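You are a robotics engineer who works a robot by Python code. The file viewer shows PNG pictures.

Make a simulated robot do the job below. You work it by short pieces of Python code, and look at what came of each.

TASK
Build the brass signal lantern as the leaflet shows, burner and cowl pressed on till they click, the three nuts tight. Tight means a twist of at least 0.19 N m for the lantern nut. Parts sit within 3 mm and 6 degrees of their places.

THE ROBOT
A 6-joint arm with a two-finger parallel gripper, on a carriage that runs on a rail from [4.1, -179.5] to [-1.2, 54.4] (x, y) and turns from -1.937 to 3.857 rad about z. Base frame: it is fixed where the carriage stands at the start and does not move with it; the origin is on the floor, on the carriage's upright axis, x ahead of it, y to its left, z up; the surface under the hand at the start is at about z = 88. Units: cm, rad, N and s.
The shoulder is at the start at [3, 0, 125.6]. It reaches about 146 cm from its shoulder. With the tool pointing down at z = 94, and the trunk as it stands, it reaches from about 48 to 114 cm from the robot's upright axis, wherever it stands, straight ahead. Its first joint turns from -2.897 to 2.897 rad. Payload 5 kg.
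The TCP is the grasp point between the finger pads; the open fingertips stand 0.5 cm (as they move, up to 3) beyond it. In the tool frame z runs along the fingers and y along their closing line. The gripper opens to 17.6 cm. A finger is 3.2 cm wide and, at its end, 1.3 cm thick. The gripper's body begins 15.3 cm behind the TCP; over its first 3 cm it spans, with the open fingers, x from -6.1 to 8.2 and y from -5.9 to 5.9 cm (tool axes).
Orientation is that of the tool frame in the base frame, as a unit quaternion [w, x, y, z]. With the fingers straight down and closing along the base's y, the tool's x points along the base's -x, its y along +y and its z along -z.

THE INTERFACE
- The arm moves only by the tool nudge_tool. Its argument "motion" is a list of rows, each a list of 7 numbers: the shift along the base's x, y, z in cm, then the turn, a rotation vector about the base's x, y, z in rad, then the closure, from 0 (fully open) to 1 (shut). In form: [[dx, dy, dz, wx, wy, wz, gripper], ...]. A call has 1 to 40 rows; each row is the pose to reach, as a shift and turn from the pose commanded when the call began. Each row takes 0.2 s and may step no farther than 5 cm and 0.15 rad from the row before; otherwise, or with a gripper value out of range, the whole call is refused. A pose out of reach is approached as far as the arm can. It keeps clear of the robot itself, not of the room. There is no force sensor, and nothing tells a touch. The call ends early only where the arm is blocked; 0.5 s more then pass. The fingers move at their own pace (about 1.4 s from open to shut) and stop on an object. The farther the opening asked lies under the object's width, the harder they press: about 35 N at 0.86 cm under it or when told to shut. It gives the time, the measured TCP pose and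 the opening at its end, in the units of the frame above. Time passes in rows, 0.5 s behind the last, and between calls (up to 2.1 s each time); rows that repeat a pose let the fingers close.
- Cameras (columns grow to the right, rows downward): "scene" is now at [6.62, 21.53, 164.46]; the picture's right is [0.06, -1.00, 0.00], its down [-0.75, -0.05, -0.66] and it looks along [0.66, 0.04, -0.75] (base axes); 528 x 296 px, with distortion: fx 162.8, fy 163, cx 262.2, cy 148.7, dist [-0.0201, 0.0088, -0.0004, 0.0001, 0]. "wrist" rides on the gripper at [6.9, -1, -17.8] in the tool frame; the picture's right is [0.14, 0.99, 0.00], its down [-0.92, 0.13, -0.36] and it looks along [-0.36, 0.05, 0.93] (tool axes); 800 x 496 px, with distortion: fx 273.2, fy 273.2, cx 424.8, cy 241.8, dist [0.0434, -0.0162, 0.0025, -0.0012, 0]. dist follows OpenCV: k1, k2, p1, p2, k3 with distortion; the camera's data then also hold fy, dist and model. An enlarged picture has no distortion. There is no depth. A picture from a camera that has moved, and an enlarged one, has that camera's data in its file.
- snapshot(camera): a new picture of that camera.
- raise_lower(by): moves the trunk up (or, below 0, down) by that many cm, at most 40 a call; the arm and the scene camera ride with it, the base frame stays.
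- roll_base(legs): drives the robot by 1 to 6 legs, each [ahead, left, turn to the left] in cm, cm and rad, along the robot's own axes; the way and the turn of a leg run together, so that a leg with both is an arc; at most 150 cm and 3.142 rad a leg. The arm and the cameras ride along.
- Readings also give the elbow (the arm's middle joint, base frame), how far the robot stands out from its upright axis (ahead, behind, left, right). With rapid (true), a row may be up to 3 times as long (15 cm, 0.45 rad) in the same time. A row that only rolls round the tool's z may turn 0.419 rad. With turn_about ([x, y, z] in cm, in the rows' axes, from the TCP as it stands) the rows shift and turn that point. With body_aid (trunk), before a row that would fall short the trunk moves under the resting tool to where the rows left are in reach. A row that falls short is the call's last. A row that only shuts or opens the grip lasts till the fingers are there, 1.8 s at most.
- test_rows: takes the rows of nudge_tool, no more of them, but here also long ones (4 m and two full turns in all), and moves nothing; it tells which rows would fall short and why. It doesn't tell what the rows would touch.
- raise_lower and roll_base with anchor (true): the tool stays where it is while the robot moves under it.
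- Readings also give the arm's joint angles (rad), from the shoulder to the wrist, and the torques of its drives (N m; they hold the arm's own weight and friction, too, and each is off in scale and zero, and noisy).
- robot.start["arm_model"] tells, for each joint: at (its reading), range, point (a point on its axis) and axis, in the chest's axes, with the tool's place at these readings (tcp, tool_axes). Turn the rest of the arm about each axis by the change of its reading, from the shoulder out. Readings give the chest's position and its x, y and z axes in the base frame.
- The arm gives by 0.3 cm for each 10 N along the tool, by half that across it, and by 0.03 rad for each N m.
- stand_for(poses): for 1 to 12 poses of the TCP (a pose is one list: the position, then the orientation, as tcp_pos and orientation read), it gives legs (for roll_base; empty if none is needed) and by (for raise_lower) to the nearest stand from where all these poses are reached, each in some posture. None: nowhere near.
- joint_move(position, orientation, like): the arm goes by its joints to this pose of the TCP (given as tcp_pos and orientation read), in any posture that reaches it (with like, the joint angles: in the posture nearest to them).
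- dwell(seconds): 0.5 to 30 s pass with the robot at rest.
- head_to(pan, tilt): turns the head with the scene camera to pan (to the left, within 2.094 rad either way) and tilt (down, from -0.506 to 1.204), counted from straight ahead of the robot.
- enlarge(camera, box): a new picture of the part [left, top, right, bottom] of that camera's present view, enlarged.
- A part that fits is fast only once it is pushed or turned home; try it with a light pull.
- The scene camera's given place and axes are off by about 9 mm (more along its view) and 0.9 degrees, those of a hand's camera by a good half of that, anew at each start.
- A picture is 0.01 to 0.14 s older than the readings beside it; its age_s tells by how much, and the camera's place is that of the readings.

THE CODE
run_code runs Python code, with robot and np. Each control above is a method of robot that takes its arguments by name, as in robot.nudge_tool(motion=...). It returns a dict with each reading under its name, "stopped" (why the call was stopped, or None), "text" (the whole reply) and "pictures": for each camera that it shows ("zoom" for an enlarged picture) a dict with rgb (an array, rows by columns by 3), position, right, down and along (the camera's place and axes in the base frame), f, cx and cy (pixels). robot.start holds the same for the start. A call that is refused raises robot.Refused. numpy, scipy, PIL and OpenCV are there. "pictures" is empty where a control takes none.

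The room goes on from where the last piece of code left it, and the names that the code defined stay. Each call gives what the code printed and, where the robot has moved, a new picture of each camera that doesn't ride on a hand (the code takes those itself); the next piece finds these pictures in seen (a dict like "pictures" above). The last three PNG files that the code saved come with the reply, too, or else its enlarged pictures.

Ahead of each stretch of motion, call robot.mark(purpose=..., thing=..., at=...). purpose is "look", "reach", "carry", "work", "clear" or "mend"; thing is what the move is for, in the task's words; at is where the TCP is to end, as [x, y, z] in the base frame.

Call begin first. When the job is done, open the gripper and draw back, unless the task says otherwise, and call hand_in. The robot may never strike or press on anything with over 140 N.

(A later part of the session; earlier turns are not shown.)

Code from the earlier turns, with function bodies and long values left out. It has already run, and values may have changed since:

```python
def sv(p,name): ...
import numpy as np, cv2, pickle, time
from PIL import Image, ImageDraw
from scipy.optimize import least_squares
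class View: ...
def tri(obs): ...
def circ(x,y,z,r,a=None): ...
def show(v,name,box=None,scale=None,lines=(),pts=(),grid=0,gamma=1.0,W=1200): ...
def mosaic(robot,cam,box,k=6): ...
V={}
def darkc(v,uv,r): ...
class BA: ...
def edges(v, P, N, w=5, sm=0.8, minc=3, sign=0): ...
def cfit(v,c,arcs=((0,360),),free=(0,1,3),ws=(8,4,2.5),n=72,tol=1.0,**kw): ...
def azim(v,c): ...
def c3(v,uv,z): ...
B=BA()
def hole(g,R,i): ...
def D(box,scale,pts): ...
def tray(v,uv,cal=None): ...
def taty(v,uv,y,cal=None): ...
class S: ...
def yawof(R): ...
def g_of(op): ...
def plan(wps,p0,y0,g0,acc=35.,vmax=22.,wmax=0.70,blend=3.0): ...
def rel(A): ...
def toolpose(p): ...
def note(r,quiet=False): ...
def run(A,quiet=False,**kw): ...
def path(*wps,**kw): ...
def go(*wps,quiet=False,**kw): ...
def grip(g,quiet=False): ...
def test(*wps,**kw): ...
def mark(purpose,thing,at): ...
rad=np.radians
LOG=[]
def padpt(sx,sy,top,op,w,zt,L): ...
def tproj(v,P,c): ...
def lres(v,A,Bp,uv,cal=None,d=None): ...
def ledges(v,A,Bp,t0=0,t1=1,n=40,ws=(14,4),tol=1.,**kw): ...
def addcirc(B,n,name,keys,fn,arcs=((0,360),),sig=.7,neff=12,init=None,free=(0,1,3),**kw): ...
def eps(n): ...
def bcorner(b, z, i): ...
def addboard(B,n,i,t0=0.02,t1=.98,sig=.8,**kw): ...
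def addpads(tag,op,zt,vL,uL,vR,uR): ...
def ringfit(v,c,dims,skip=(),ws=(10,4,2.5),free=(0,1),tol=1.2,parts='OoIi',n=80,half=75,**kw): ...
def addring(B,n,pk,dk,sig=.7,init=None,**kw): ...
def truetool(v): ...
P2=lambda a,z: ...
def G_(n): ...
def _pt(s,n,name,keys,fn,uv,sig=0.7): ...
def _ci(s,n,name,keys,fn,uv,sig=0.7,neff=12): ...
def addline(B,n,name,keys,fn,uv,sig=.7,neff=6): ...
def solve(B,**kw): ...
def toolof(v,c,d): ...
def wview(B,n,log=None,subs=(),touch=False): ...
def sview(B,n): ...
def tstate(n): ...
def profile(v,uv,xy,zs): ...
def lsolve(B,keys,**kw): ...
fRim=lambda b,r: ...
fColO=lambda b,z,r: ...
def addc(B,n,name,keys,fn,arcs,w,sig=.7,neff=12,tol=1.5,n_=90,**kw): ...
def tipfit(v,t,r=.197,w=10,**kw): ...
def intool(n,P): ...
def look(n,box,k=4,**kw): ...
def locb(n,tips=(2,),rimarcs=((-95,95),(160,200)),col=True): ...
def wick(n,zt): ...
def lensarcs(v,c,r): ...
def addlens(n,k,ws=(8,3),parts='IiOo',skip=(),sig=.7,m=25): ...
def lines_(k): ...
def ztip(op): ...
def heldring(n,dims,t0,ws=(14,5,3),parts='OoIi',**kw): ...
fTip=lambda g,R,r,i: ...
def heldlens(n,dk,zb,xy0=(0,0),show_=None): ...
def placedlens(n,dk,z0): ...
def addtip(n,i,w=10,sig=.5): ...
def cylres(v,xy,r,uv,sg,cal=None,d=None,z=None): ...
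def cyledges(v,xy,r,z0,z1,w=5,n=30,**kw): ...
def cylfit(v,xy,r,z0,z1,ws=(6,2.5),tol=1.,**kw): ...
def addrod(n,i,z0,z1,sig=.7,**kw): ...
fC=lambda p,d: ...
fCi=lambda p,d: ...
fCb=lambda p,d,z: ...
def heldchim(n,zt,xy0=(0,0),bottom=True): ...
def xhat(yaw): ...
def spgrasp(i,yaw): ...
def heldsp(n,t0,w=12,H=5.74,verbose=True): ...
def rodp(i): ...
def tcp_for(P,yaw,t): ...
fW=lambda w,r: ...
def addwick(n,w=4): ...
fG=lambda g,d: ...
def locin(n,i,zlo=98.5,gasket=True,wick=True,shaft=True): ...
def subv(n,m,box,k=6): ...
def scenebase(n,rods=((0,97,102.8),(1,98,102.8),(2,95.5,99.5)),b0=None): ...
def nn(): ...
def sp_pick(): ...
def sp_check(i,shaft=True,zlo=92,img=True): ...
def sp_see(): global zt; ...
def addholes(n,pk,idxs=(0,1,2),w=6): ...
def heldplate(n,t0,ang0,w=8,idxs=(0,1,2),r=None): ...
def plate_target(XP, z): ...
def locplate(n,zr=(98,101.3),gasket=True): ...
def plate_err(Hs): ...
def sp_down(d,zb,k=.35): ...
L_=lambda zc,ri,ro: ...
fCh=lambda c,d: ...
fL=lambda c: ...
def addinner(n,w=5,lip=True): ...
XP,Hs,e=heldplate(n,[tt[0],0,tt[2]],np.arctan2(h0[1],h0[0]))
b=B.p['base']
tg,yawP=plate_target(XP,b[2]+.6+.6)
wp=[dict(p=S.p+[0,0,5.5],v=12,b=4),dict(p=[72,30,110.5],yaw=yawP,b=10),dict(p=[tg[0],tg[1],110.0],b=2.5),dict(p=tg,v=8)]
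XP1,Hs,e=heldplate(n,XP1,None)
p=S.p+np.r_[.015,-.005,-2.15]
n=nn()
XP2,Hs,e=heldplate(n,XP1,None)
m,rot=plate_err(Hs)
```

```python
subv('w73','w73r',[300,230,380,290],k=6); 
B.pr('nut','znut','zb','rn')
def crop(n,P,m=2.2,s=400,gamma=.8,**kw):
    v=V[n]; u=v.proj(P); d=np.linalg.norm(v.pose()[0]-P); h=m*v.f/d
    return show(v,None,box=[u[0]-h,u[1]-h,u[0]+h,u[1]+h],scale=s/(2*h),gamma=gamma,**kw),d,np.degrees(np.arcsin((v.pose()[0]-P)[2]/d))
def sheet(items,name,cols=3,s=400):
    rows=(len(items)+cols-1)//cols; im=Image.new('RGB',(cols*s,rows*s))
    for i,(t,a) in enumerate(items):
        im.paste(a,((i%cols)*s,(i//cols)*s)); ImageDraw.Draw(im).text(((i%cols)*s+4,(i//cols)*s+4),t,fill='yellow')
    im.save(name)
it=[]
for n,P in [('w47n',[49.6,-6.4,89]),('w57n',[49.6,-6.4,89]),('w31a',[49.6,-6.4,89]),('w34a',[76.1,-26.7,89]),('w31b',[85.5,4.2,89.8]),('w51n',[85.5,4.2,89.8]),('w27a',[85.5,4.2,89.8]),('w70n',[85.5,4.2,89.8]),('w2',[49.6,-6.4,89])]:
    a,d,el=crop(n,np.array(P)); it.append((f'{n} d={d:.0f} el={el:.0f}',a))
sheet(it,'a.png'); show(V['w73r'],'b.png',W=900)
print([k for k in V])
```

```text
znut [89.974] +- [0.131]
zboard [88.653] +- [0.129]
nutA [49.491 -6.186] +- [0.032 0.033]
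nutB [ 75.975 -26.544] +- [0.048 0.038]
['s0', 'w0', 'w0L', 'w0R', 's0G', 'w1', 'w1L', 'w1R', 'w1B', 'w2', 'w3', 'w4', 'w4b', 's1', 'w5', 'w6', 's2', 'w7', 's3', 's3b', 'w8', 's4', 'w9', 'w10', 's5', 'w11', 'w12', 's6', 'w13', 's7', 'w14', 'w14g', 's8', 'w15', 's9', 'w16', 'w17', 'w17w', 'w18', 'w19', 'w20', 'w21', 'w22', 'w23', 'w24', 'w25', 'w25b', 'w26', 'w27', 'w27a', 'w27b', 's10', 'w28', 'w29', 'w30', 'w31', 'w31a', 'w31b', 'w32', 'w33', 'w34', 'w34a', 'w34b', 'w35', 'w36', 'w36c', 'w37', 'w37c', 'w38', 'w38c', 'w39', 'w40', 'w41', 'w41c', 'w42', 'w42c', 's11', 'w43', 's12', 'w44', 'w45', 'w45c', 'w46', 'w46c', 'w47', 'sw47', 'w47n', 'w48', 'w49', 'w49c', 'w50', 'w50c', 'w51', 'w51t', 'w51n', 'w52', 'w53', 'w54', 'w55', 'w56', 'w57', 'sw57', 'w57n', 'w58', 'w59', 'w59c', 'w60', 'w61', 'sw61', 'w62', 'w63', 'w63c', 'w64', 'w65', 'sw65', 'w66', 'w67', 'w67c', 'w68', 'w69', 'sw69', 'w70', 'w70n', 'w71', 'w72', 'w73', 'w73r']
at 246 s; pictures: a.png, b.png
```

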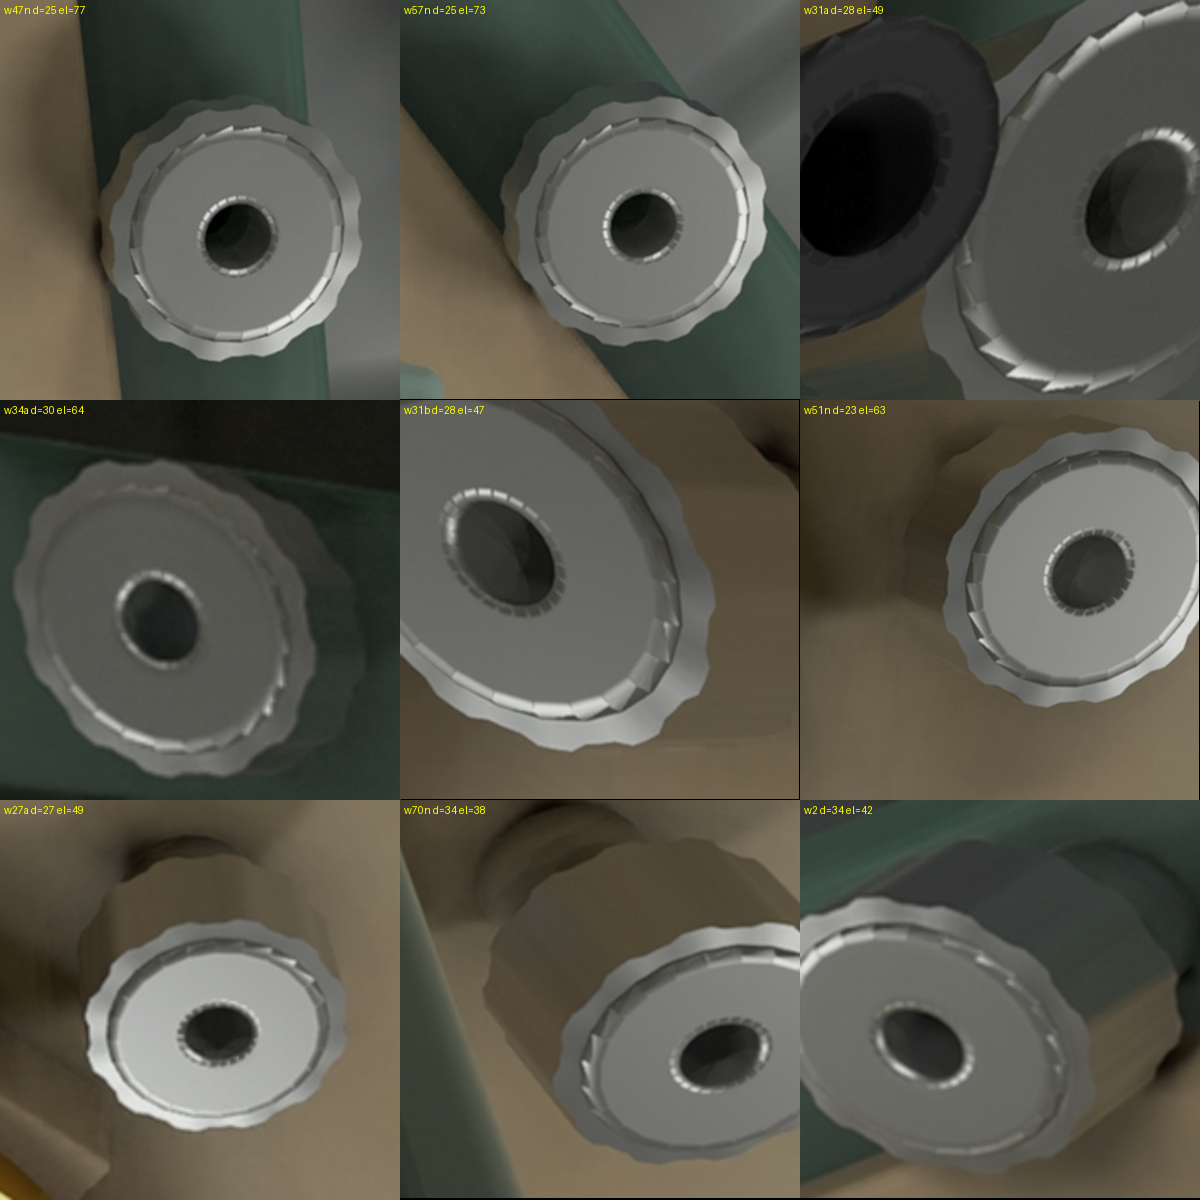

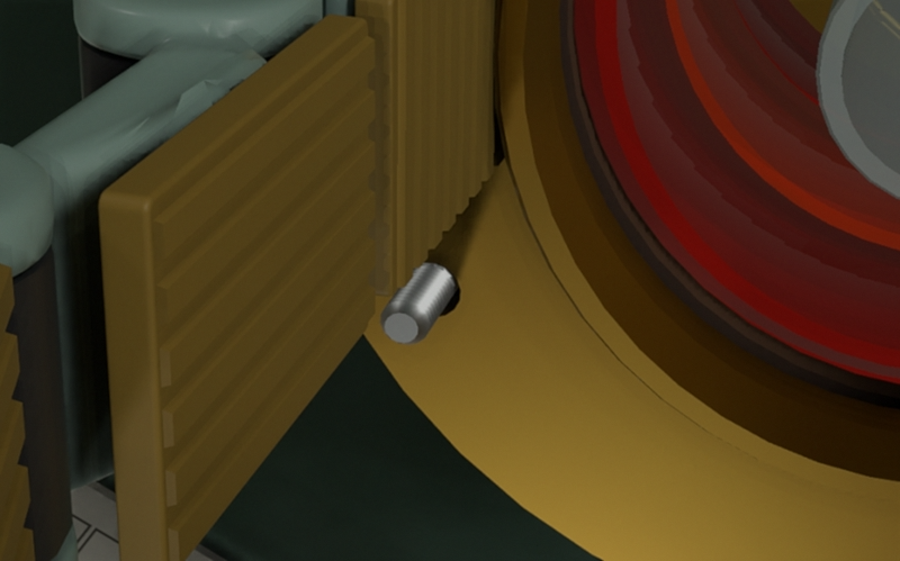

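```python
def holec(n,P,r=.36):
    v=V[n]; u=v.proj(np.array(P)); d=np.linalg.norm(v.pose()[0]-P); R_=int(.75*v.f/d)
    u=darkc(v,u,R_); c=np.r_[v.atz(u,P[2]),r]
    c,e,rms=cfit(v,c,ws=(8,4,2.5),n=48,sign=1,minc=2)
    return c,e,rms
obs={'A':[('w47n',),('w57n',),('w31a',),('w2',)],'B':[('w34a',),('w0',)],'C':[('w31b',),('w51n',),('w27a',),('w70n',)]}
P0={'A':[49.55,-6.3,90.0],'B':[76.0,-26.6,90.0],'C':[85.5,4.2,90.8]}
NP={}
for k,l in obs.items():
    oo=[]
    for (n,) in l:
        try:
            c,e,rms=holec(n,np.array(P0[k])); print(k,n,c,len(e),round(rms,2),getattr(V[n],'grp',None),np.round(V[n].d,3)); oo.append((V[n],V[n].proj(c[:3])))
        except Exception as ex: print(k,n,'fail',ex)
    NP[k]=tri(oo); print(k,NP[k])
```

```text
A w47n [49.4   -6.15  90.     0.338] 42 0.21 w47 [ 0.023  0.054  0.022 -0.001 -0.001 -0.   ]
A w57n [49.436 -6.206 90.     0.34 ] 41 0.38 w57 [ 0.052  0.041  0.075 -0.     0.001  0.   ]
A w31a [49.502 -6.175 90.     0.335] 43 0.21 w31 [-0.01   0.082 -0.074 -0.     0.001 -0.   ]
A w2 [49.488 -6.169 90.     0.318] 35 0.41 None [ 0.076  0.068  0.027 -0.001 -0.     0.   ]
A (array([49.449, -6.179, 89.983]), [0.06, 0.025, 0.031, 0.041])
B w34a [ 75.972 -26.533  90.      0.329] 48 0.12 w34 [-0.073  0.063  0.064  0.    -0.002  0.   ]
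B w0 [ 75.96  -26.546  90.      0.323] 48 0.11 None [ 0.038  0.007  0.025 -0.001  0.    -0.   ]
B (array([ 75.821, -26.548,  90.292]), [0.003, 0.003])
C w31b [85.151  3.868 90.8    0.327] 37 0.37 w31 [-0.01   0.082 -0.074 -0.     0.001 -0.   ]
C w51n [85.035  3.895 90.8    0.397] 48 0.34 w51 [-0.003  0.104  0.078 -0.     0.     0.001]
C w27a [85.129  3.926 90.8    0.356] 29 0.41 w27 [-0.007  0.021  0.104 -0.    -0.001 -0.   ]
C w70n [85.108  3.972 90.8    0.343] 36 0.29 w70 [-0.002  0.077 -0.002 -0.001  0.     0.   ]
C (array([85.098,  3.874, 90.869]), [0.016, 0.032, 0.008, 0.045])
at 246 s; pictures: none, as the robot has not moved
```

```python
def lobes(x,y,z,r0=1.38,amp=.035,ph=0):
    a=np.linspace(0,2*np.pi,193); r=r0+amp*np.cos(16*(a-ph)); return np.stack([x+r*np.cos(a),y+r*np.sin(a),z+0*a],-1)
it=[]
for n,k in [('w70n','C'),('w27a','C'),('w31b','C'),('w2','A')]:
    v=V[n]; zt=90.85 if k=='C' else 90.0
    c,e,rms=holec(n,np.r_[NP[k][0][:2],zt]); x,y=c[:2]
    L=[circ(x,y,zt,1.1),circ(x,y,zt-.1,1.41),circ(x,y,zt-1.45,1.41),circ(x,y,zt-2.2,.8),circ(x,y,zt,.35)]
    a,d,el=crop(n,np.array([x,y,zt-.9]),m=2.9 if n!='w31b' else 4.6,s=600,lines=L,gamma=.7); it.append((n,a))
sheet(it,'a.png',cols=2,s=600)
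```

```text
at 246 s; pictures: a.png
```

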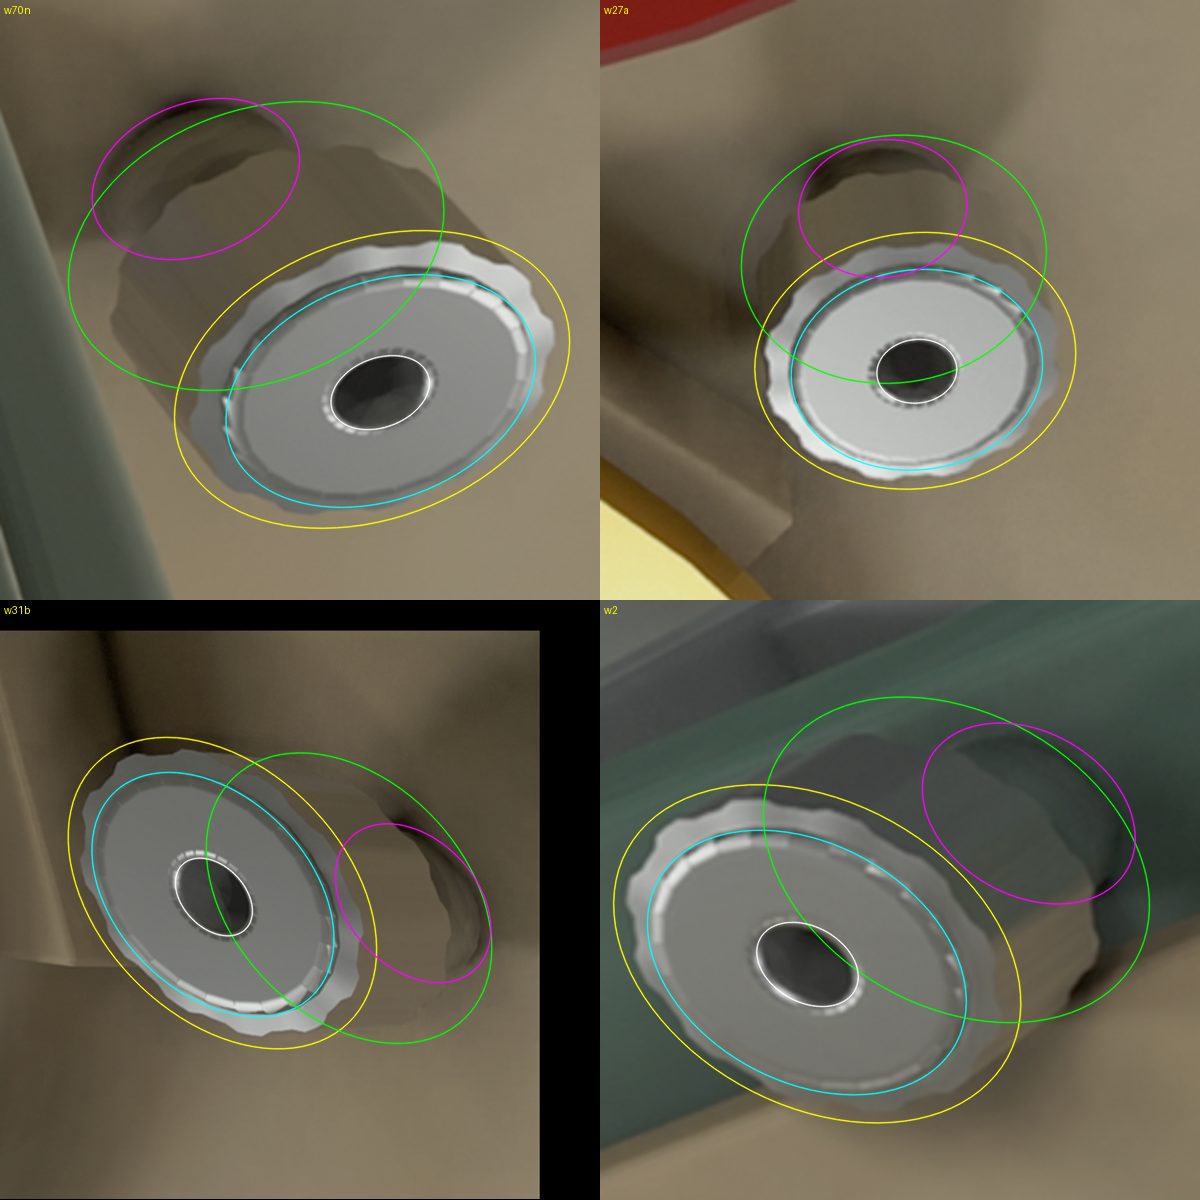

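```python
mark('clear','top plate',S.p)
grip(g_of(12.2))
n=nn(); look(n,[290,80,560,340],k=4); print(n)
for i in range(3): addtip(n,i,8)
addinner(n); lsolve(B,['d:'+n]); B.rep(2.5,n+'|'); tstate(n)
v=V[n]; a=azim(v,b); print(a)
for nm,c0,arcs in [('outer top',[b[0],b[1],102.0,8.5],[(a+115,a+245)]),('outer near',[b[0],b[1],102.0,8.5],[(a-75,a+75)]),('collar in',[b[0],b[1],103.17,5.0],[(0,360)])]:
    c,e,rms=cfit(v,c0,arcs,ws=(6,3,2),minc=1.5); print(nm,c,len(e),rms)
show(v,'a.png'); B.pr('top','plate','gT','chT','lipT')
```

```text
t=246.6 cmd=[ 62.955  63.099 104.825] yaw=31.7 meas=[ 63.016  63.09  104.931] err=[ 0.061 -0.009  0.106] rot_err(mrad)=[ 1.3  0.9 -3.1] tcp=[63.02, 63.06, 104.89] open=12.18 stopped=None
   q=[-0.81, 0.805, 0.0, 1.525, 0.002, 0.812, 0.26] tq=[-0.17, -65.32, 1.85, -17.05, 0.16, 0.07, 0.08] chest=125.61
w74
  w74 tip0: shift [-0.009 -0.009] r 0.1977 40 0.08 ok
  w74 tip1: shift [-0.02 -0.  ] r 0.1975 21 0.33 REJECTED
  w74 tip2: shift [-0.014 -0.023] r 0.1973 40 0.04 ok
  w74 chT: 60/60 shift [-0.016 -0.015 -0.   ]
  w74 lipT: 32/33 shift [-0.011 -0.011  0.007]
w74 true [ 63.014  63.091 104.882] true-cmd [ 0.06  -0.007  0.057] rot mrad [ 1.1  2.4 -3.5] | read-cmd [ 0.065 -0.039  0.065]
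-144.87144164538262
outer top [ 62.974  63.153 102.      8.475] 26 0.2103203590742146
outer near [ 62.966  63.157 102.      8.482] 30 0.34220248927561425
collar in [ 62.976  63.159 103.17    5.041] 72 0.20175334207572587
top [ 97.91  -14.368  89.29    0.023] +- [0.031 0.027 0.129 0.001]
gT [ 62.823  63.171 101.308] +- [0.015 0.015 0.129]
chT [ 62.883  63.018 102.798] +- [0.015 0.015 0.128]
lipT [ 62.879  63.054 101.435   4.302] +- [0.035 0.026 0.144 0.028]
at 247 s; pictures: scene, a.png
```

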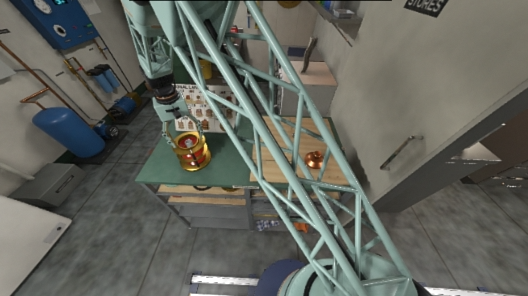

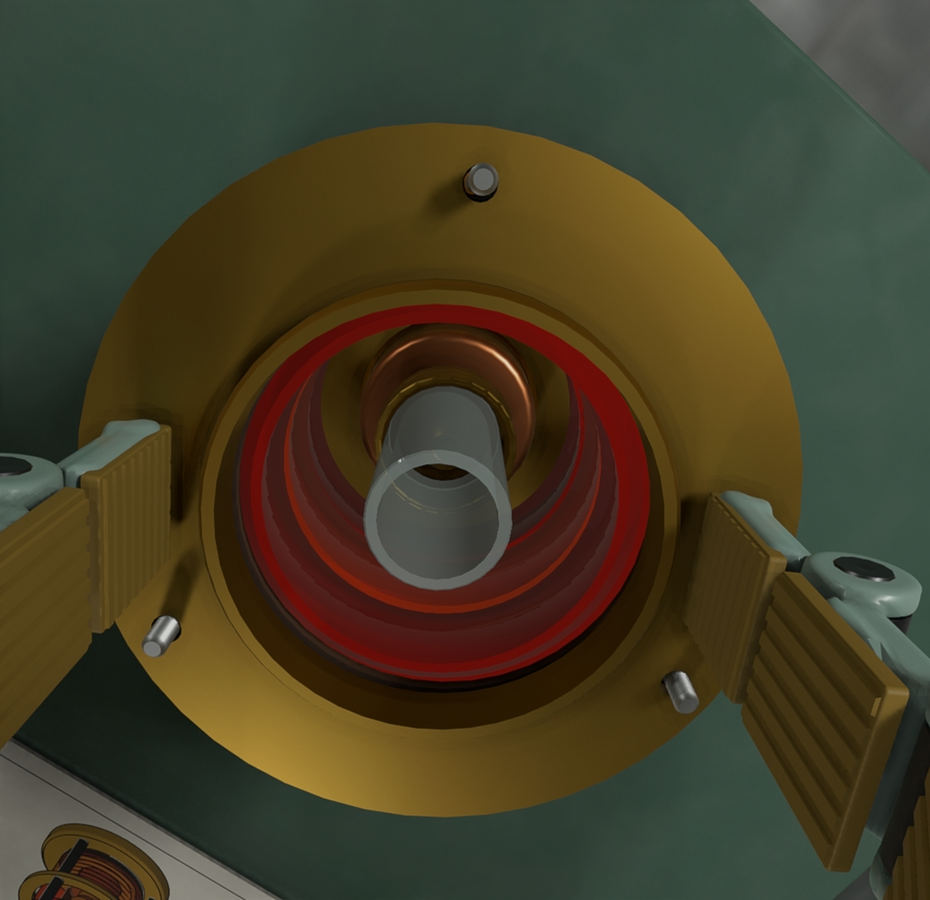

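```python
for i in range(4):
    r=robot.snapshot(camera='wrist'); print(r.keys() if i==0 else '', r.get('joint torques'),r.get('clock'))
T=np.array([l['r']['joint torques'] for l in LOG]); print(T[:,6].mean(),T[:,6].std(),len(T))
dy=np.diff([l['yaw'] for l in LOG]); t7=T[1:,6]
print('after +yaw',t7[dy>.05].mean(),t7[dy>.05].std(),(dy>.05).sum(),'after -yaw',t7[dy<-.05].mean(),t7[dy<-.05].std(),(dy<-.05).sum())
PC=np.r_[NP['C'][0][:2],90.85]; yawC=rad(170)
hov=np.r_[PC[:2],PC[2]+.5+2.95]
wp=[dict(p=S.p+[0,0,5],b=3,v=14),dict(p=[hov[0]-2,hov[1]+6,101],yaw=yawC-.15,g=g_of(4.2),b=6),dict(p=hov+[0,0,2.5],yaw=yawC,b=2),dict(p=hov,v=8)]
test(*wp); print(path(*wp))
show(V['w51n'],'a.png',W=800); show(V['w70'],'b.png',W=800) if 'w70' in V else None
```

```text
dict_keys(['stopped', 'text', 'taken', 'pictures']) None None
 None None
 None None
 None None
-0.014631578947368423 0.07817403696497745 95
after +yaw -0.040999999999999995 0.04635730794599704 10 after -yaw -0.043333333333333335 0.037267799624996496 6
24 rows: every row is in reach
[[ 62.955  63.099 105.521   0.553   0.307]
 [ 62.956  63.095 107.536   0.553   0.307]
 [ 63.282  62.233 109.426   0.59    0.307]
 [ 63.954  60.458 109.387   0.666   0.761]
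 [ 64.954  57.814 108.949   0.778   0.761]
 [ 66.194  54.538 108.406   0.917   0.761]
 [ 67.437  51.255 107.861   1.057   0.761]
 [ 68.679  47.973 107.317   1.197   0.761]
 [ 69.922  44.69  106.773   1.336   0.761]
 [ 71.164  41.407 106.228   1.476   0.761]
 [ 72.406  38.124 105.684   1.615   0.761]
 [ 73.649  34.841 105.14    1.755   0.761]
 [ 74.891  31.559 104.596   1.895   0.761]
 [ 76.133  28.276 104.051   2.034   0.761]
 [ 77.376  24.993 103.507   2.174   0.761]
 [ 78.618  21.71  102.963   2.314   0.761]
 [ 79.861  18.428 102.418   2.453   0.761]
 [ 81.103  15.145 101.874   2.593   0.761]
 [ 82.353  11.832 101.287   2.732   0.761]
 [ 83.662   8.163  99.732   2.857   0.761]
 [ 84.522   5.602  98.01    2.924   0.761]
 [ 85.009   4.141  96.7     2.96    0.761]
 [ 85.098   3.874  94.996   2.967   0.761]
 [ 85.098   3.874  94.3     2.967   0.761]]
at 247 s; pictures: scene, a.png, b.png
```

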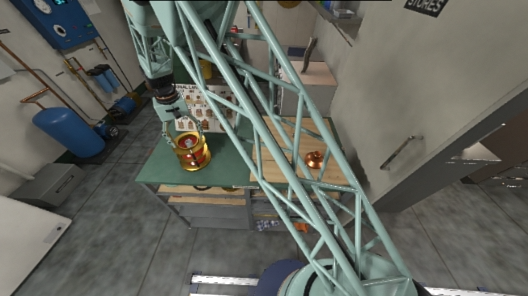

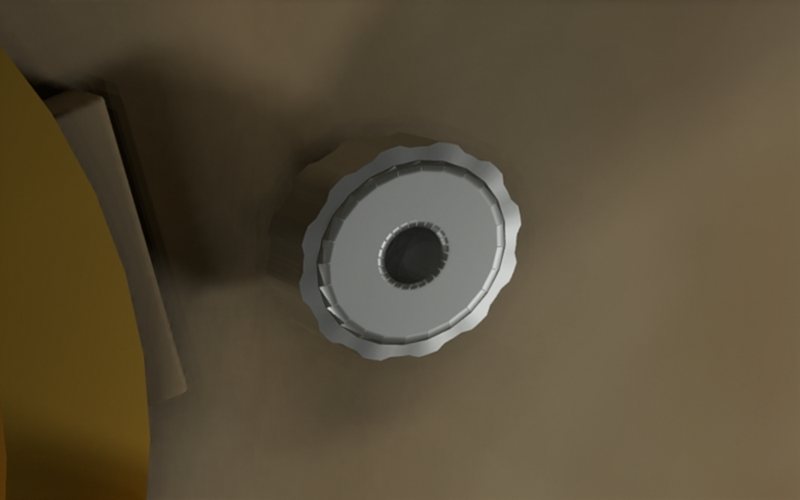

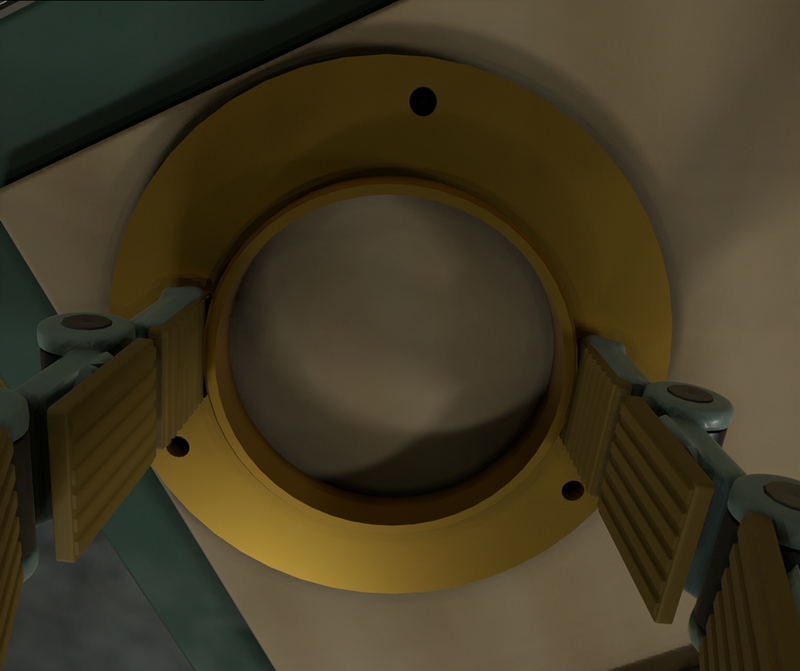

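```python
yawC=rad(165)
wp=[dict(p=S.p+[0,0,5],b=3,v=14),dict(p=[hov[0]-2,hov[1]+6,101.5],yaw=yawC-.15,g=g_of(4.2),b=6),dict(p=hov+[0,0,2.5],yaw=yawC,b=2),dict(p=hov,v=8)]
mark('reach','lantern nut',[hov[0],hov[1],92.95])
go(*wp); sv(S.w,'w.png')
n=nn(); look(n,[360,190,480,270],k=6); print(n); tstate(n)
c,e,rms=holec(n,PC); print(c,len(e),rms,intool(n,c))
show(V[n],'a.png',pts=[e],W=900)
```

```text
t=251.9 cmd=[85.098  3.874 94.3  ] yaw=165.0 meas=[85.112  3.71  94.357] err=[ 0.014 -0.164  0.057] rot_err(mrad)=[0.4 0.9 3.4] tcp=[85.09, 3.82, 94.19] open=4.23 stopped=None
   q=[-0.047, 0.866, 0.0, 1.689, 0.002, 0.586, -2.836] tq=[-0.22, -65.31, 2.15, -13.62, 0.09, 0.01, -0.07] chest=125.61
w75
w75 true [85.098  3.797 94.266] true-cmd [-0.    -0.077 -0.034] rot mrad [0.6 1.2 2. ] | read-cmd [-0.008 -0.054 -0.11 ]
[85.065  3.803 90.85   0.352] 37 0.3821888770638048 [-0.028  0.003  3.416]
at 252 s; pictures: scene, w.png, a.png
```

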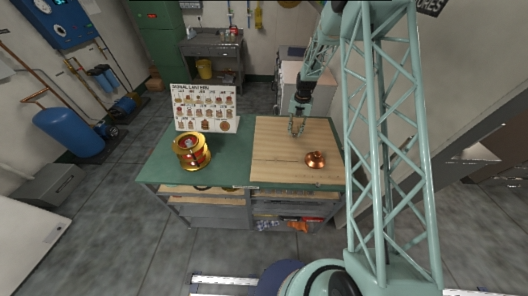

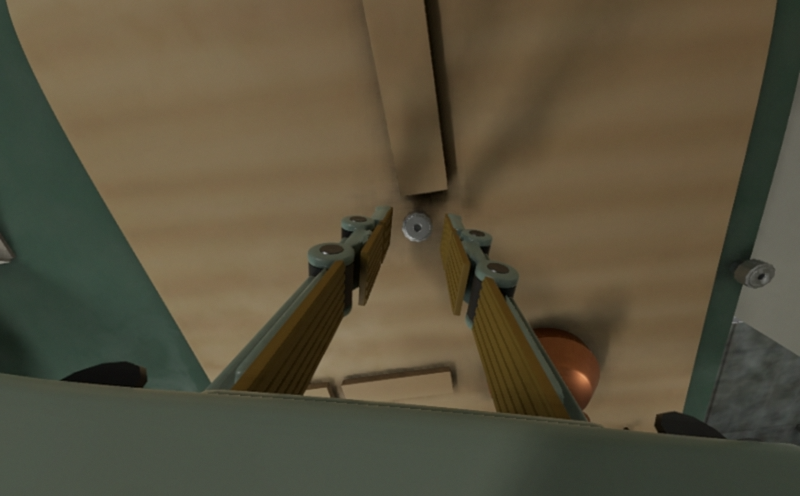

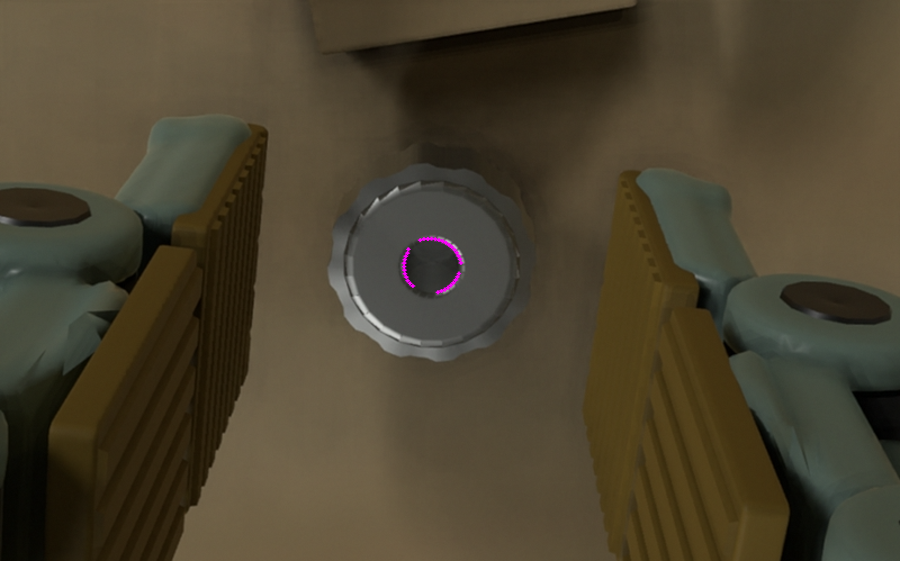

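```python
subv(n,n+'A',[715,240,800,310],k=6); subv(n,n+'K',[520,310,620,420],k=4)
def lobres(v,x,e,cal=None,d=None):
    # x: cx,cy,z,r0,amp,phase
    def f(u):
        P=v.atz(u,x[2],cal,d)[:,:2]-x[:2]; th=np.arctan2(P[:,1],P[:,0]); return np.linalg.norm(P,axis=1)-x[3]-x[4]*np.cos(16*(th-x[5]))
    dist=np.linalg.norm(v.pose()[0]-x[:3]); return f(e)*v.f/dist
def nutfit(n,P,r0=1.275,amp=.03,free=(0,1,3,4,5),ws=(8,4,2.5),arcs=((0,360),),minc=1.5,quiet=False):
    v=V[n]; x=np.r_[P[:3],r0,amp,0.]; free=list(free); dist=np.linalg.norm(v.pose()[0]-x[:3]); px=v.f/dist
    a=np.concatenate([np.radians(np.arange(a0,a1,2.)) for a0,a1 in arcs])
    for k,w in enumerate(ws):
        E=[]
        for a0,a1 in arcs:
            a=np.radians(np.arange(a0,a1,2.)); r=x[3]+(x[4]*np.cos(16*(a-x[5])) if k else 0*a)
            Pp=np.c_[x[0]+r*np.cos(a),x[1]+r*np.sin(a),x[2]+0*a]; E.append(edges(v,Pp,Pp+.05*np.c_[np.cos(a),np.sin(a),0*a],w=w*px/75,minc=minc))
        e=np.concatenate(E); best=None
        for ph in ([x[5]] if k else np.linspace(0,np.pi/8,6,endpoint=False)):
            x0=x.copy(); x0[5]=ph
            def f(y):
                xx=x0.copy(); xx[free]=y; return np.r_[lobres(v,xx,e),(xx[4]-amp)/.004,(xx[3]-r0)/.01]
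            s=least_squares(f,x0[free],loss='cauchy',f_scale=.6)
            if best is None or s.cost<best[0]: xx=x0.copy(); xx[free]=s.x; best=(s.cost,xx)
        x=best[1]
    r=lobres(v,x,e); k=np.abs(r)<1; x[5]%=np.pi/8
    if not quiet: print(n,'nut',np.round(x[:5],3),'phase',round(np.degrees(x[5]),2),k.sum(),'/',len(e),round(float(np.sqrt((r[k]**2).mean())),2))
    return x,e[k]
it=[];oo=[]
for m_ in ['w75','w51n','w27a','w70n','w31b']:
    c,e,rms=holec(m_,PC); x,e=nutfit(m_,np.r_[c[:2],90.8],ws=(7,4,2.5)); print('   hole',c[:2]-x[:2],azim(V[m_],x)); oo.append((V[m_],V[m_].proj(x[:3])))
    it.append((m_,crop(m_,x[:3],m=1.9 if m_!='w31b' else 3.2,pts=[e])[0]))
print(tri(oo)); sheet(it,'a.png')
```

```text
w75 nut [85.072  3.782 90.8    1.283  0.006] phase 2.28 61 / 153 0.52
   hole [-0.006  0.021] -12.312290637216186
w51n nut [85.093  3.849 90.8    1.278  0.023] phase 5.69 79 / 180 0.57
   hole [-0.036  0.028] -41.017939665208154
w27a nut [85.09   3.835 90.8    1.275  0.015] phase 3.38 107 / 180 0.6
   hole [0.011 0.056] -128.2469563963463
w70n nut [85.16   3.832 90.8    1.287  0.002] phase 3.23 103 / 180 0.53
   hole [-0.027  0.077] -68.49449761180442
w31b nut [85.067  3.839 90.8    1.291  0.004] phase 15.07 92 / 124 0.46
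   hole [0.036 0.023] -173.0619317750319
(array([85.099,  3.833, 90.791]), [0.058, 0.02, 0.009, 0.057, 0.019])
at 252 s; pictures: a.png
```

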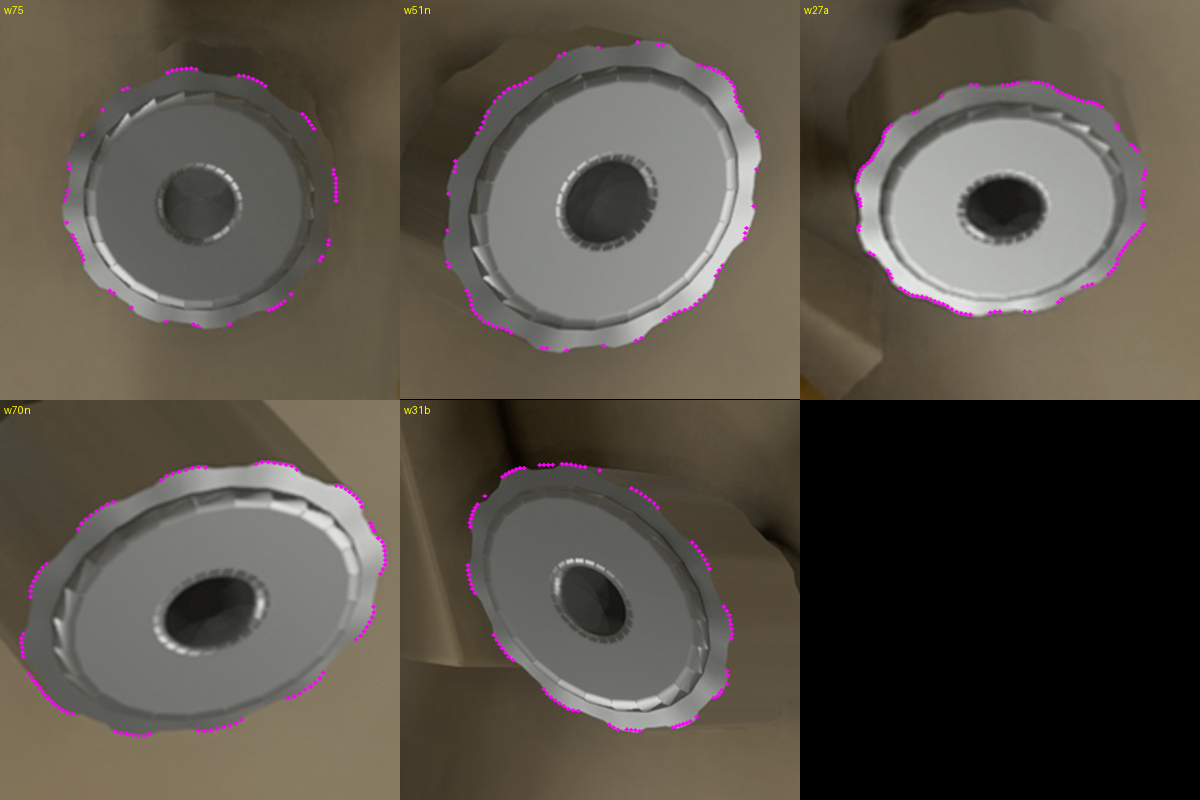

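```python
import matplotlib
matplotlib.use('Agg'); import matplotlib.pyplot as plt
fig,ax=plt.subplots(3,1,figsize=(12,8))
for j,m_ in enumerate(['w51n','w47n','w75']):
    v=V[m_]; P=[85.093,3.849,90.8] if m_=='w51n' else ([85.072,3.782,90.8] if m_=='w75' else np.r_[holec(m_,np.array(P0['A']))[0][:2],89.95])
    a=np.radians(np.arange(0,360,1.)); Pp=circ(*P,1.27,a); e=edges(v,Pp,circ(*P,1.33,a),w=7,minc=1.5)
    Q=v.atz(e,P[2])[:,:2]-P[:2]; th=np.arctan2(Q[:,1],Q[:,0]); r=np.linalg.norm(Q,axis=1)
    ax[j].plot(np.degrees(th),r,'.'); print(m_,{k:round(abs(((r-r.mean())*np.exp(1j*k*th)).mean())*2,3) for k in range(10,20)},r.mean())
fig.savefig('a.png')
```

```text
Traceback (most recent call last):
  File "code120", line 1, in <module>
    import matplotlib
ModuleNotFoundError: No module named 'matplotlib'
at 252 s; pictures: none, as the robot has not moved
```

```python
im=Image.new('RGB',(1100,750),'white'); d=ImageDraw.Draw(im)
for j,m_ in enumerate(['w51n','w47n','w75']):
    v=V[m_]; P=np.array([85.093,3.849,90.8] if m_=='w51n' else ([85.072,3.782,90.8] if m_=='w75' else np.r_[holec(m_,np.array(P0['A']))[0][:2],89.95]))
    a=np.radians(np.arange(0,360,1.)); Pp=circ(*P,1.27,a); e=edges(v,Pp,circ(*P,1.33,a),w=7,minc=1.5)
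    Q=v.atz(e,P[2])[:,:2]-P[:2]; th=np.arctan2(Q[:,1],Q[:,0]); r=np.linalg.norm(Q,axis=1)
    for t_,r_ in zip(th,r): X=10+np.degrees(t_)%360*3; Y=125+250*j-(r_-1.27)*1200; d.ellipse([X-1,Y-1,X+1,Y+1],fill='black')
    for r_ in(1.2,1.25,1.3,1.35): Y=125+250*j-(r_-1.27)*1200; d.line([0,Y,1100,Y],fill='pink')
    print(m_,{k:round(float(abs(((r-r.mean())*np.exp(1j*k*th)).mean())*2),3) for k in range(10,20)},r.mean())
im.save('a.png')
```

```text
w51n {10: 0.0, 11: 0.0, 12: 0.031, 13: 0.0, 14: 0.0, 15: 0.0, 16: 0.0, 17: 0.0, 18: 0.0, 19: 0.0} 1.2738300664704654
w47n {10: 0.0, 11: 0.001, 12: 0.033, 13: 0.002, 14: 0.002, 15: 0.001, 16: 0.002, 17: 0.002, 18: 0.002, 19: 0.002} 1.2730775613791574
w75 {10: 0.005, 11: 0.004, 12: 0.03, 13: 0.005, 14: 0.003, 15: 0.002, 16: 0.002, 17: 0.002, 18: 0.001, 19: 0.001} 1.280167288507609
at 252 s; pictures: a.png
```

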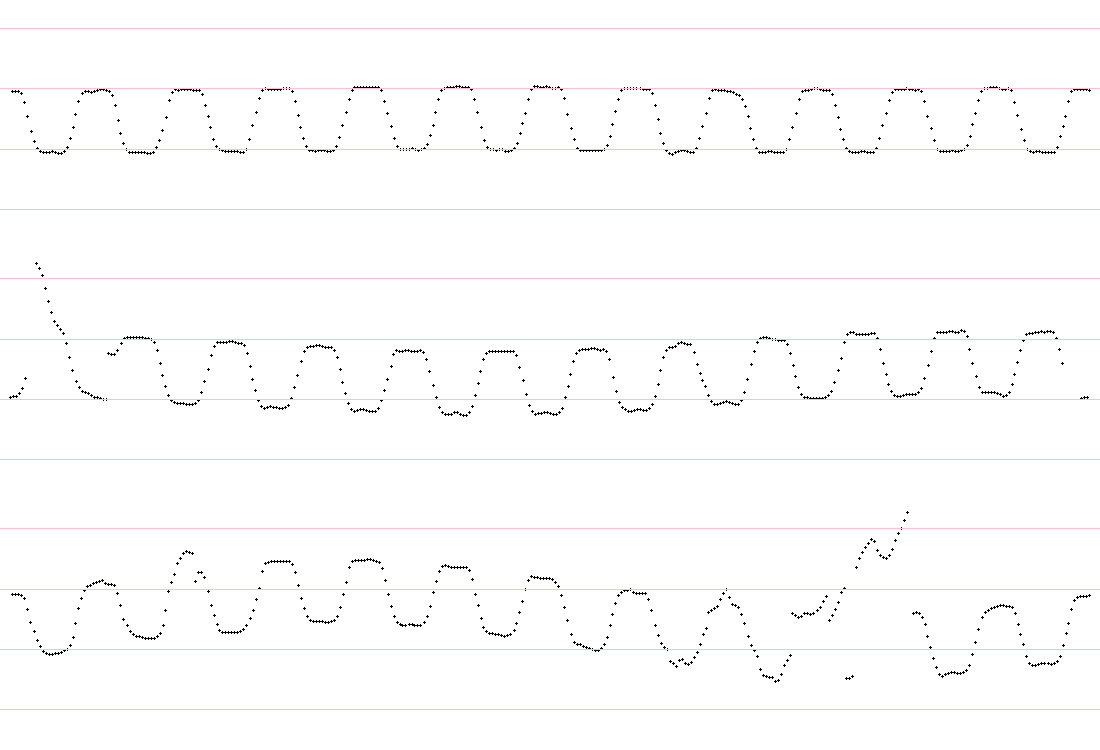

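```python
def lobr(th):
    u=np.abs((np.degrees(th)+15)%30-15); return 1.2995-0.052*np.clip((u-4.7)/5.6,0,1)
def lobres(v,x,e):
    P=v.atz(e,x[2])[:,:2]-x[:2]; th=np.arctan2(P[:,1],P[:,0]); dist=np.linalg.norm(v.pose()[0]-x[:3])
    return (np.linalg.norm(P,axis=1)-lobr(th-x[3]))*v.f/dist
def nutfit(n,P,freez=False,ws=(8,4,2.5),arcs=((0,360),),minc=1.5,quiet=False,ph0=None):
    v=V[n]; x=np.r_[P[:3],0. if ph0 is None else ph0]; o=v.pose()[0]; px=v.f/np.linalg.norm(o-x[:3])
    for k,w in enumerate(ws):
        E=[]
        for a0,a1 in arcs:
            a=np.radians(np.arange(a0,a1,1.5)); r=lobr(a-x[3]) if (k or ph0 is not None) else 1.274+0*a
            Pp=np.c_[x[0]+r*np.cos(a),x[1]+r*np.sin(a),x[2]+0*a]; E.append(edges(v,Pp,Pp+.05*np.c_[np.cos(a),np.sin(a),0*a],w=max(1.5,w*px/75),minc=minc))
        e=np.concatenate(E); best=None
        for ph in ([x[3]] if (k or ph0 is not None) else np.linspace(0,np.pi/6,8,endpoint=False)):
            x0=x.copy(); x0[3]=ph; fz=freez and k>0
            def X(y):
                xx=x0.copy(); xx[:2]+=y[:2]; xx[3]+=y[2]
                if fz: xx[:3]+=(xx[:3]-o)/(xx[2]-o[2])*y[3]
                return xx
            s=least_squares(lambda y:np.r_[lobres(v,X(y),e),y[3]/1.],np.zeros(4),loss='cauchy',f_scale=.5 if k else 1.)
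            if best is None or s.cost<best[0]: best=(s.cost,X(s.x))
        x=best[1]
    r=lobres(v,x,e); k=np.abs(r)<.8; x[3]%=np.pi/6
    if not quiet: print(n,'nut',np.round(x[:3],3),'phase',round(np.degrees(x[3]),2),k.sum(),'/',len(e),round(float(np.sqrt((r[k]**2).mean())),2))
    return x,e[k]
oo=[]
for m_ in ['w75','w51n','w27a','w70n','w31b']:
    c,e,rms=holec(m_,PC); x,e=nutfit(m_,np.r_[c[:2],90.8]); oo.append((V[m_],V[m_].proj(x[:3]))); nutfit(m_,np.r_[c[:2],90.8],freez=True)
print(tri(oo))
x,e=nutfit('w75',[85.07,3.79,90.8]); print(intool('w75',x))
oo=[]
for m_ in ['w47n','w57n','w31a','w2','w75A']:
    try:
        c,e,rms=holec(m_,np.r_[NP['A'][0][:2],90.0]); x,e=nutfit(m_,np.r_[c[:2],89.95]); oo.append((V[m_],V[m_].proj(x[:3]))); nutfit(m_,np.r_[c[:2],89.95],freez=True)
    except Exception as ex: print(m_,ex)
print(tri(oo))
for m_ in ['w34a','w0']:
    c,e,rms=holec(m_,np.array(P0['B'])); x,e=nutfit(m_,np.r_[c[:2],89.95]); nutfit(m_,np.r_[c[:2],89.95],freez=True)
```

```text
w75 nut [85.065  3.804 90.8  ] phase 28.99 233 / 240 0.19
w75 nut [85.074  3.801 90.827] phase 29.0 235 / 240 0.18
w51n nut [85.092  3.849 90.8  ] phase 28.92 240 / 240 0.09
w51n nut [85.094  3.848 90.805] phase 28.92 240 / 240 0.09
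w27a nut [85.09   3.837 90.8  ] phase 28.93 240 / 240 0.17
w27a nut [85.064  3.805 90.846] phase 28.94 240 / 240 0.12
w70n nut [85.154  3.831 90.8  ] phase 28.94 233 / 240 0.13
w70n nut [85.143  3.86  90.777] phase 28.93 234 / 240 0.1
w31b nut [85.064  3.847 90.8  ] phase 28.94 239 / 240 0.08
w31b nut [85.055  3.846 90.809] phase 28.94 239 / 240 0.07
(array([85.096,  3.841, 90.788]), [0.05, 0.014, 0.004, 0.052, 0.017])
w75 nut [85.065  3.804 90.8  ] phase 28.99 233 / 240 0.19
[-0.029  0.003  3.466]
w47n nut [49.407 -6.154 89.95 ] phase 13.49 238 / 240 0.16
w47n nut [49.403 -6.149 89.925] phase 13.49 238 / 240 0.14
w57n nut [49.437 -6.217 89.95 ] phase 13.48 233 / 240 0.14
w57n nut [49.437 -6.22  89.958] phase 13.48 233 / 240 0.13
w31a nut [49.545 -6.157 89.95 ] phase 13.64 194 / 205 0.24
w31a nut [49.491 -6.181 89.886] phase 13.59 193 / 204 0.12
w2 nut [49.476 -6.138 89.95 ] phase 13.56 238 / 238 0.1
w2 nut [49.476 -6.136 89.952] phase 13.56 238 / 238 0.1
w75A boolean index did not match indexed array along axis 0; size of axis is 0 but size of corresponding boolean axis is 51
(array([49.45 , -6.179, 89.896]), [0.061, 0.026, 0.038, 0.038])
w34a nut [ 75.957 -26.532  89.95 ] phase 25.11 240 / 240 0.08
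w34a nut [ 75.951 -26.532  89.963] phase 25.11 240 / 240 0.07
w0 nut [ 75.948 -26.546  89.95 ] phase 25.04 240 / 240 0.15
w0 nut [ 75.9   -26.547  90.049] phase 25.04 240 / 240 0.11
at 252 s; pictures: none, as the robot has not moved
```

```python
v=V['w74']; a=azim(v,b); pc=[62.972,63.157]
im=show(v,'a.png',box=[540,330,1100,560],W=1200,gamma=.7,lines=[circ(*pc,102.0,5.4,np.radians(np.linspace(a-50,a-10,30))),circ(*pc,103.2,5.4,np.radians(np.linspace(a-50,a-10,30))),circ(*pc,103.2,5.03,np.radians(np.linspace(a-50,a-10,30)))])
for nm,c0,arcs,w in [('base out',[*pc,102.0,5.4],[(a-25,a+25)],3),('top out far',[*pc,103.2,5.42],[(a+110,a+250)],5),('top in',[*pc,103.2,5.03],[(0,360)],3),('bottom in',[*pc,101.4,5.0],[(a+120,a+240)],5)]:
    c,e,rms=cfit(v,c0,arcs,free=(3,),ws=(w,2.5,2),minc=1.,n=150); print(nm,c,len(e),rms)
print(v.img.shape)
sv_=mosaic(robot,'scene',[160,125,248,174],k=6); V['s74']=sv_; sview(B,'s74')
show(sv_,'b.png',lines=[circ(*pc,102.0,8.5,np.radians(np.linspace(100,200,30))),circ(*pc,103.2,5.4,np.radians(np.linspace(100,200,30)))])
```

```text
base out [ 62.972  63.157 102.      5.445] 15 0.24040675673688194
top out far [ 62.972  63.157 103.2     5.307] 46 0.36271071707134894
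top in [ 62.972  63.157 103.2     5.035] 150 0.294563756141042
bottom in [ 62.972  63.157 101.4     5.029] 50 0.18452283686942852
(1043, 1078, 3)
at 252 s; pictures: a.png, b.png
```

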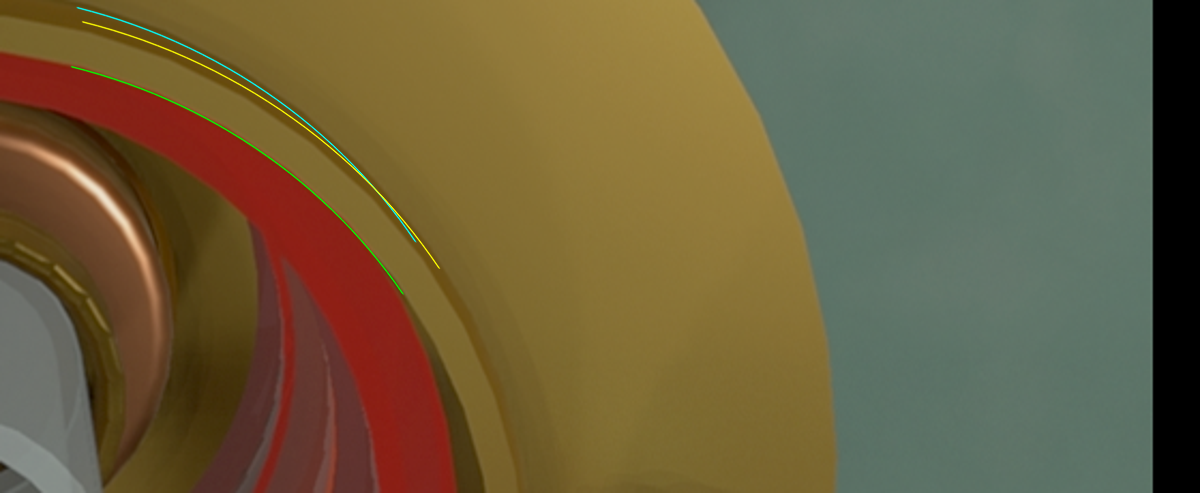

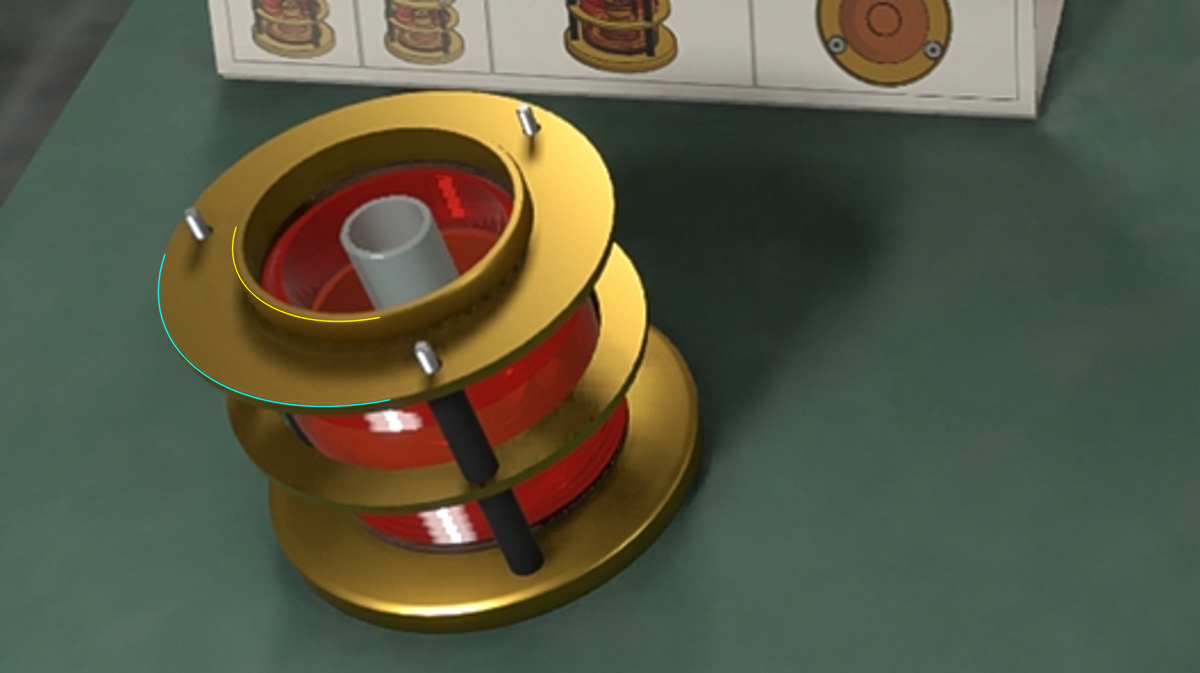

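```python
p=S.p+xhat(S.yaw)*(-.02); p[2]=93.0
A=path(dict(p=p,v=5)); A=np.vstack([A,np.r_[p,S.yaw,g_of(1.6)]])
run(A[:-1],quiet=True); grip(g_of(1.6))
n=nn(); look(n,[360,190,480,270],k=6); print(n); tstate(n)
x,e=nutfit(n,[85.08,3.81,90.81],freez=True); print(intool(n,x))
show(V[n],'a.png',pts=[e],W=900)
```

```text
t=253.7 cmd=[85.079  3.879 93.   ] yaw=165.0 meas=[85.01   3.729 92.923] err=[-0.068 -0.15  -0.077] rot_err(mrad)=[-1.4  0.6  0.5] tcp=[84.97, 3.89, 92.94] open=2.54 stopped=None
   q=[-0.047, 0.881, 0.0, 1.691, 0.0, 0.569, -2.834] tq=[-0.34, -65.17, 2.02, -13.67, 0.33, -0.09, -0.05] chest=125.61
w76
w76 true [84.998  3.841 92.947] true-cmd [-0.081 -0.037 -0.053] rot mrad [-0.   1.2  0.6] | read-cmd [-0.109  0.011 -0.06 ]
w76 nut [85.091  3.812 91.003] phase 18.17 50 / 171 0.42
[0.099 0.004 1.943]
at 254 s; pictures: scene, a.png
```

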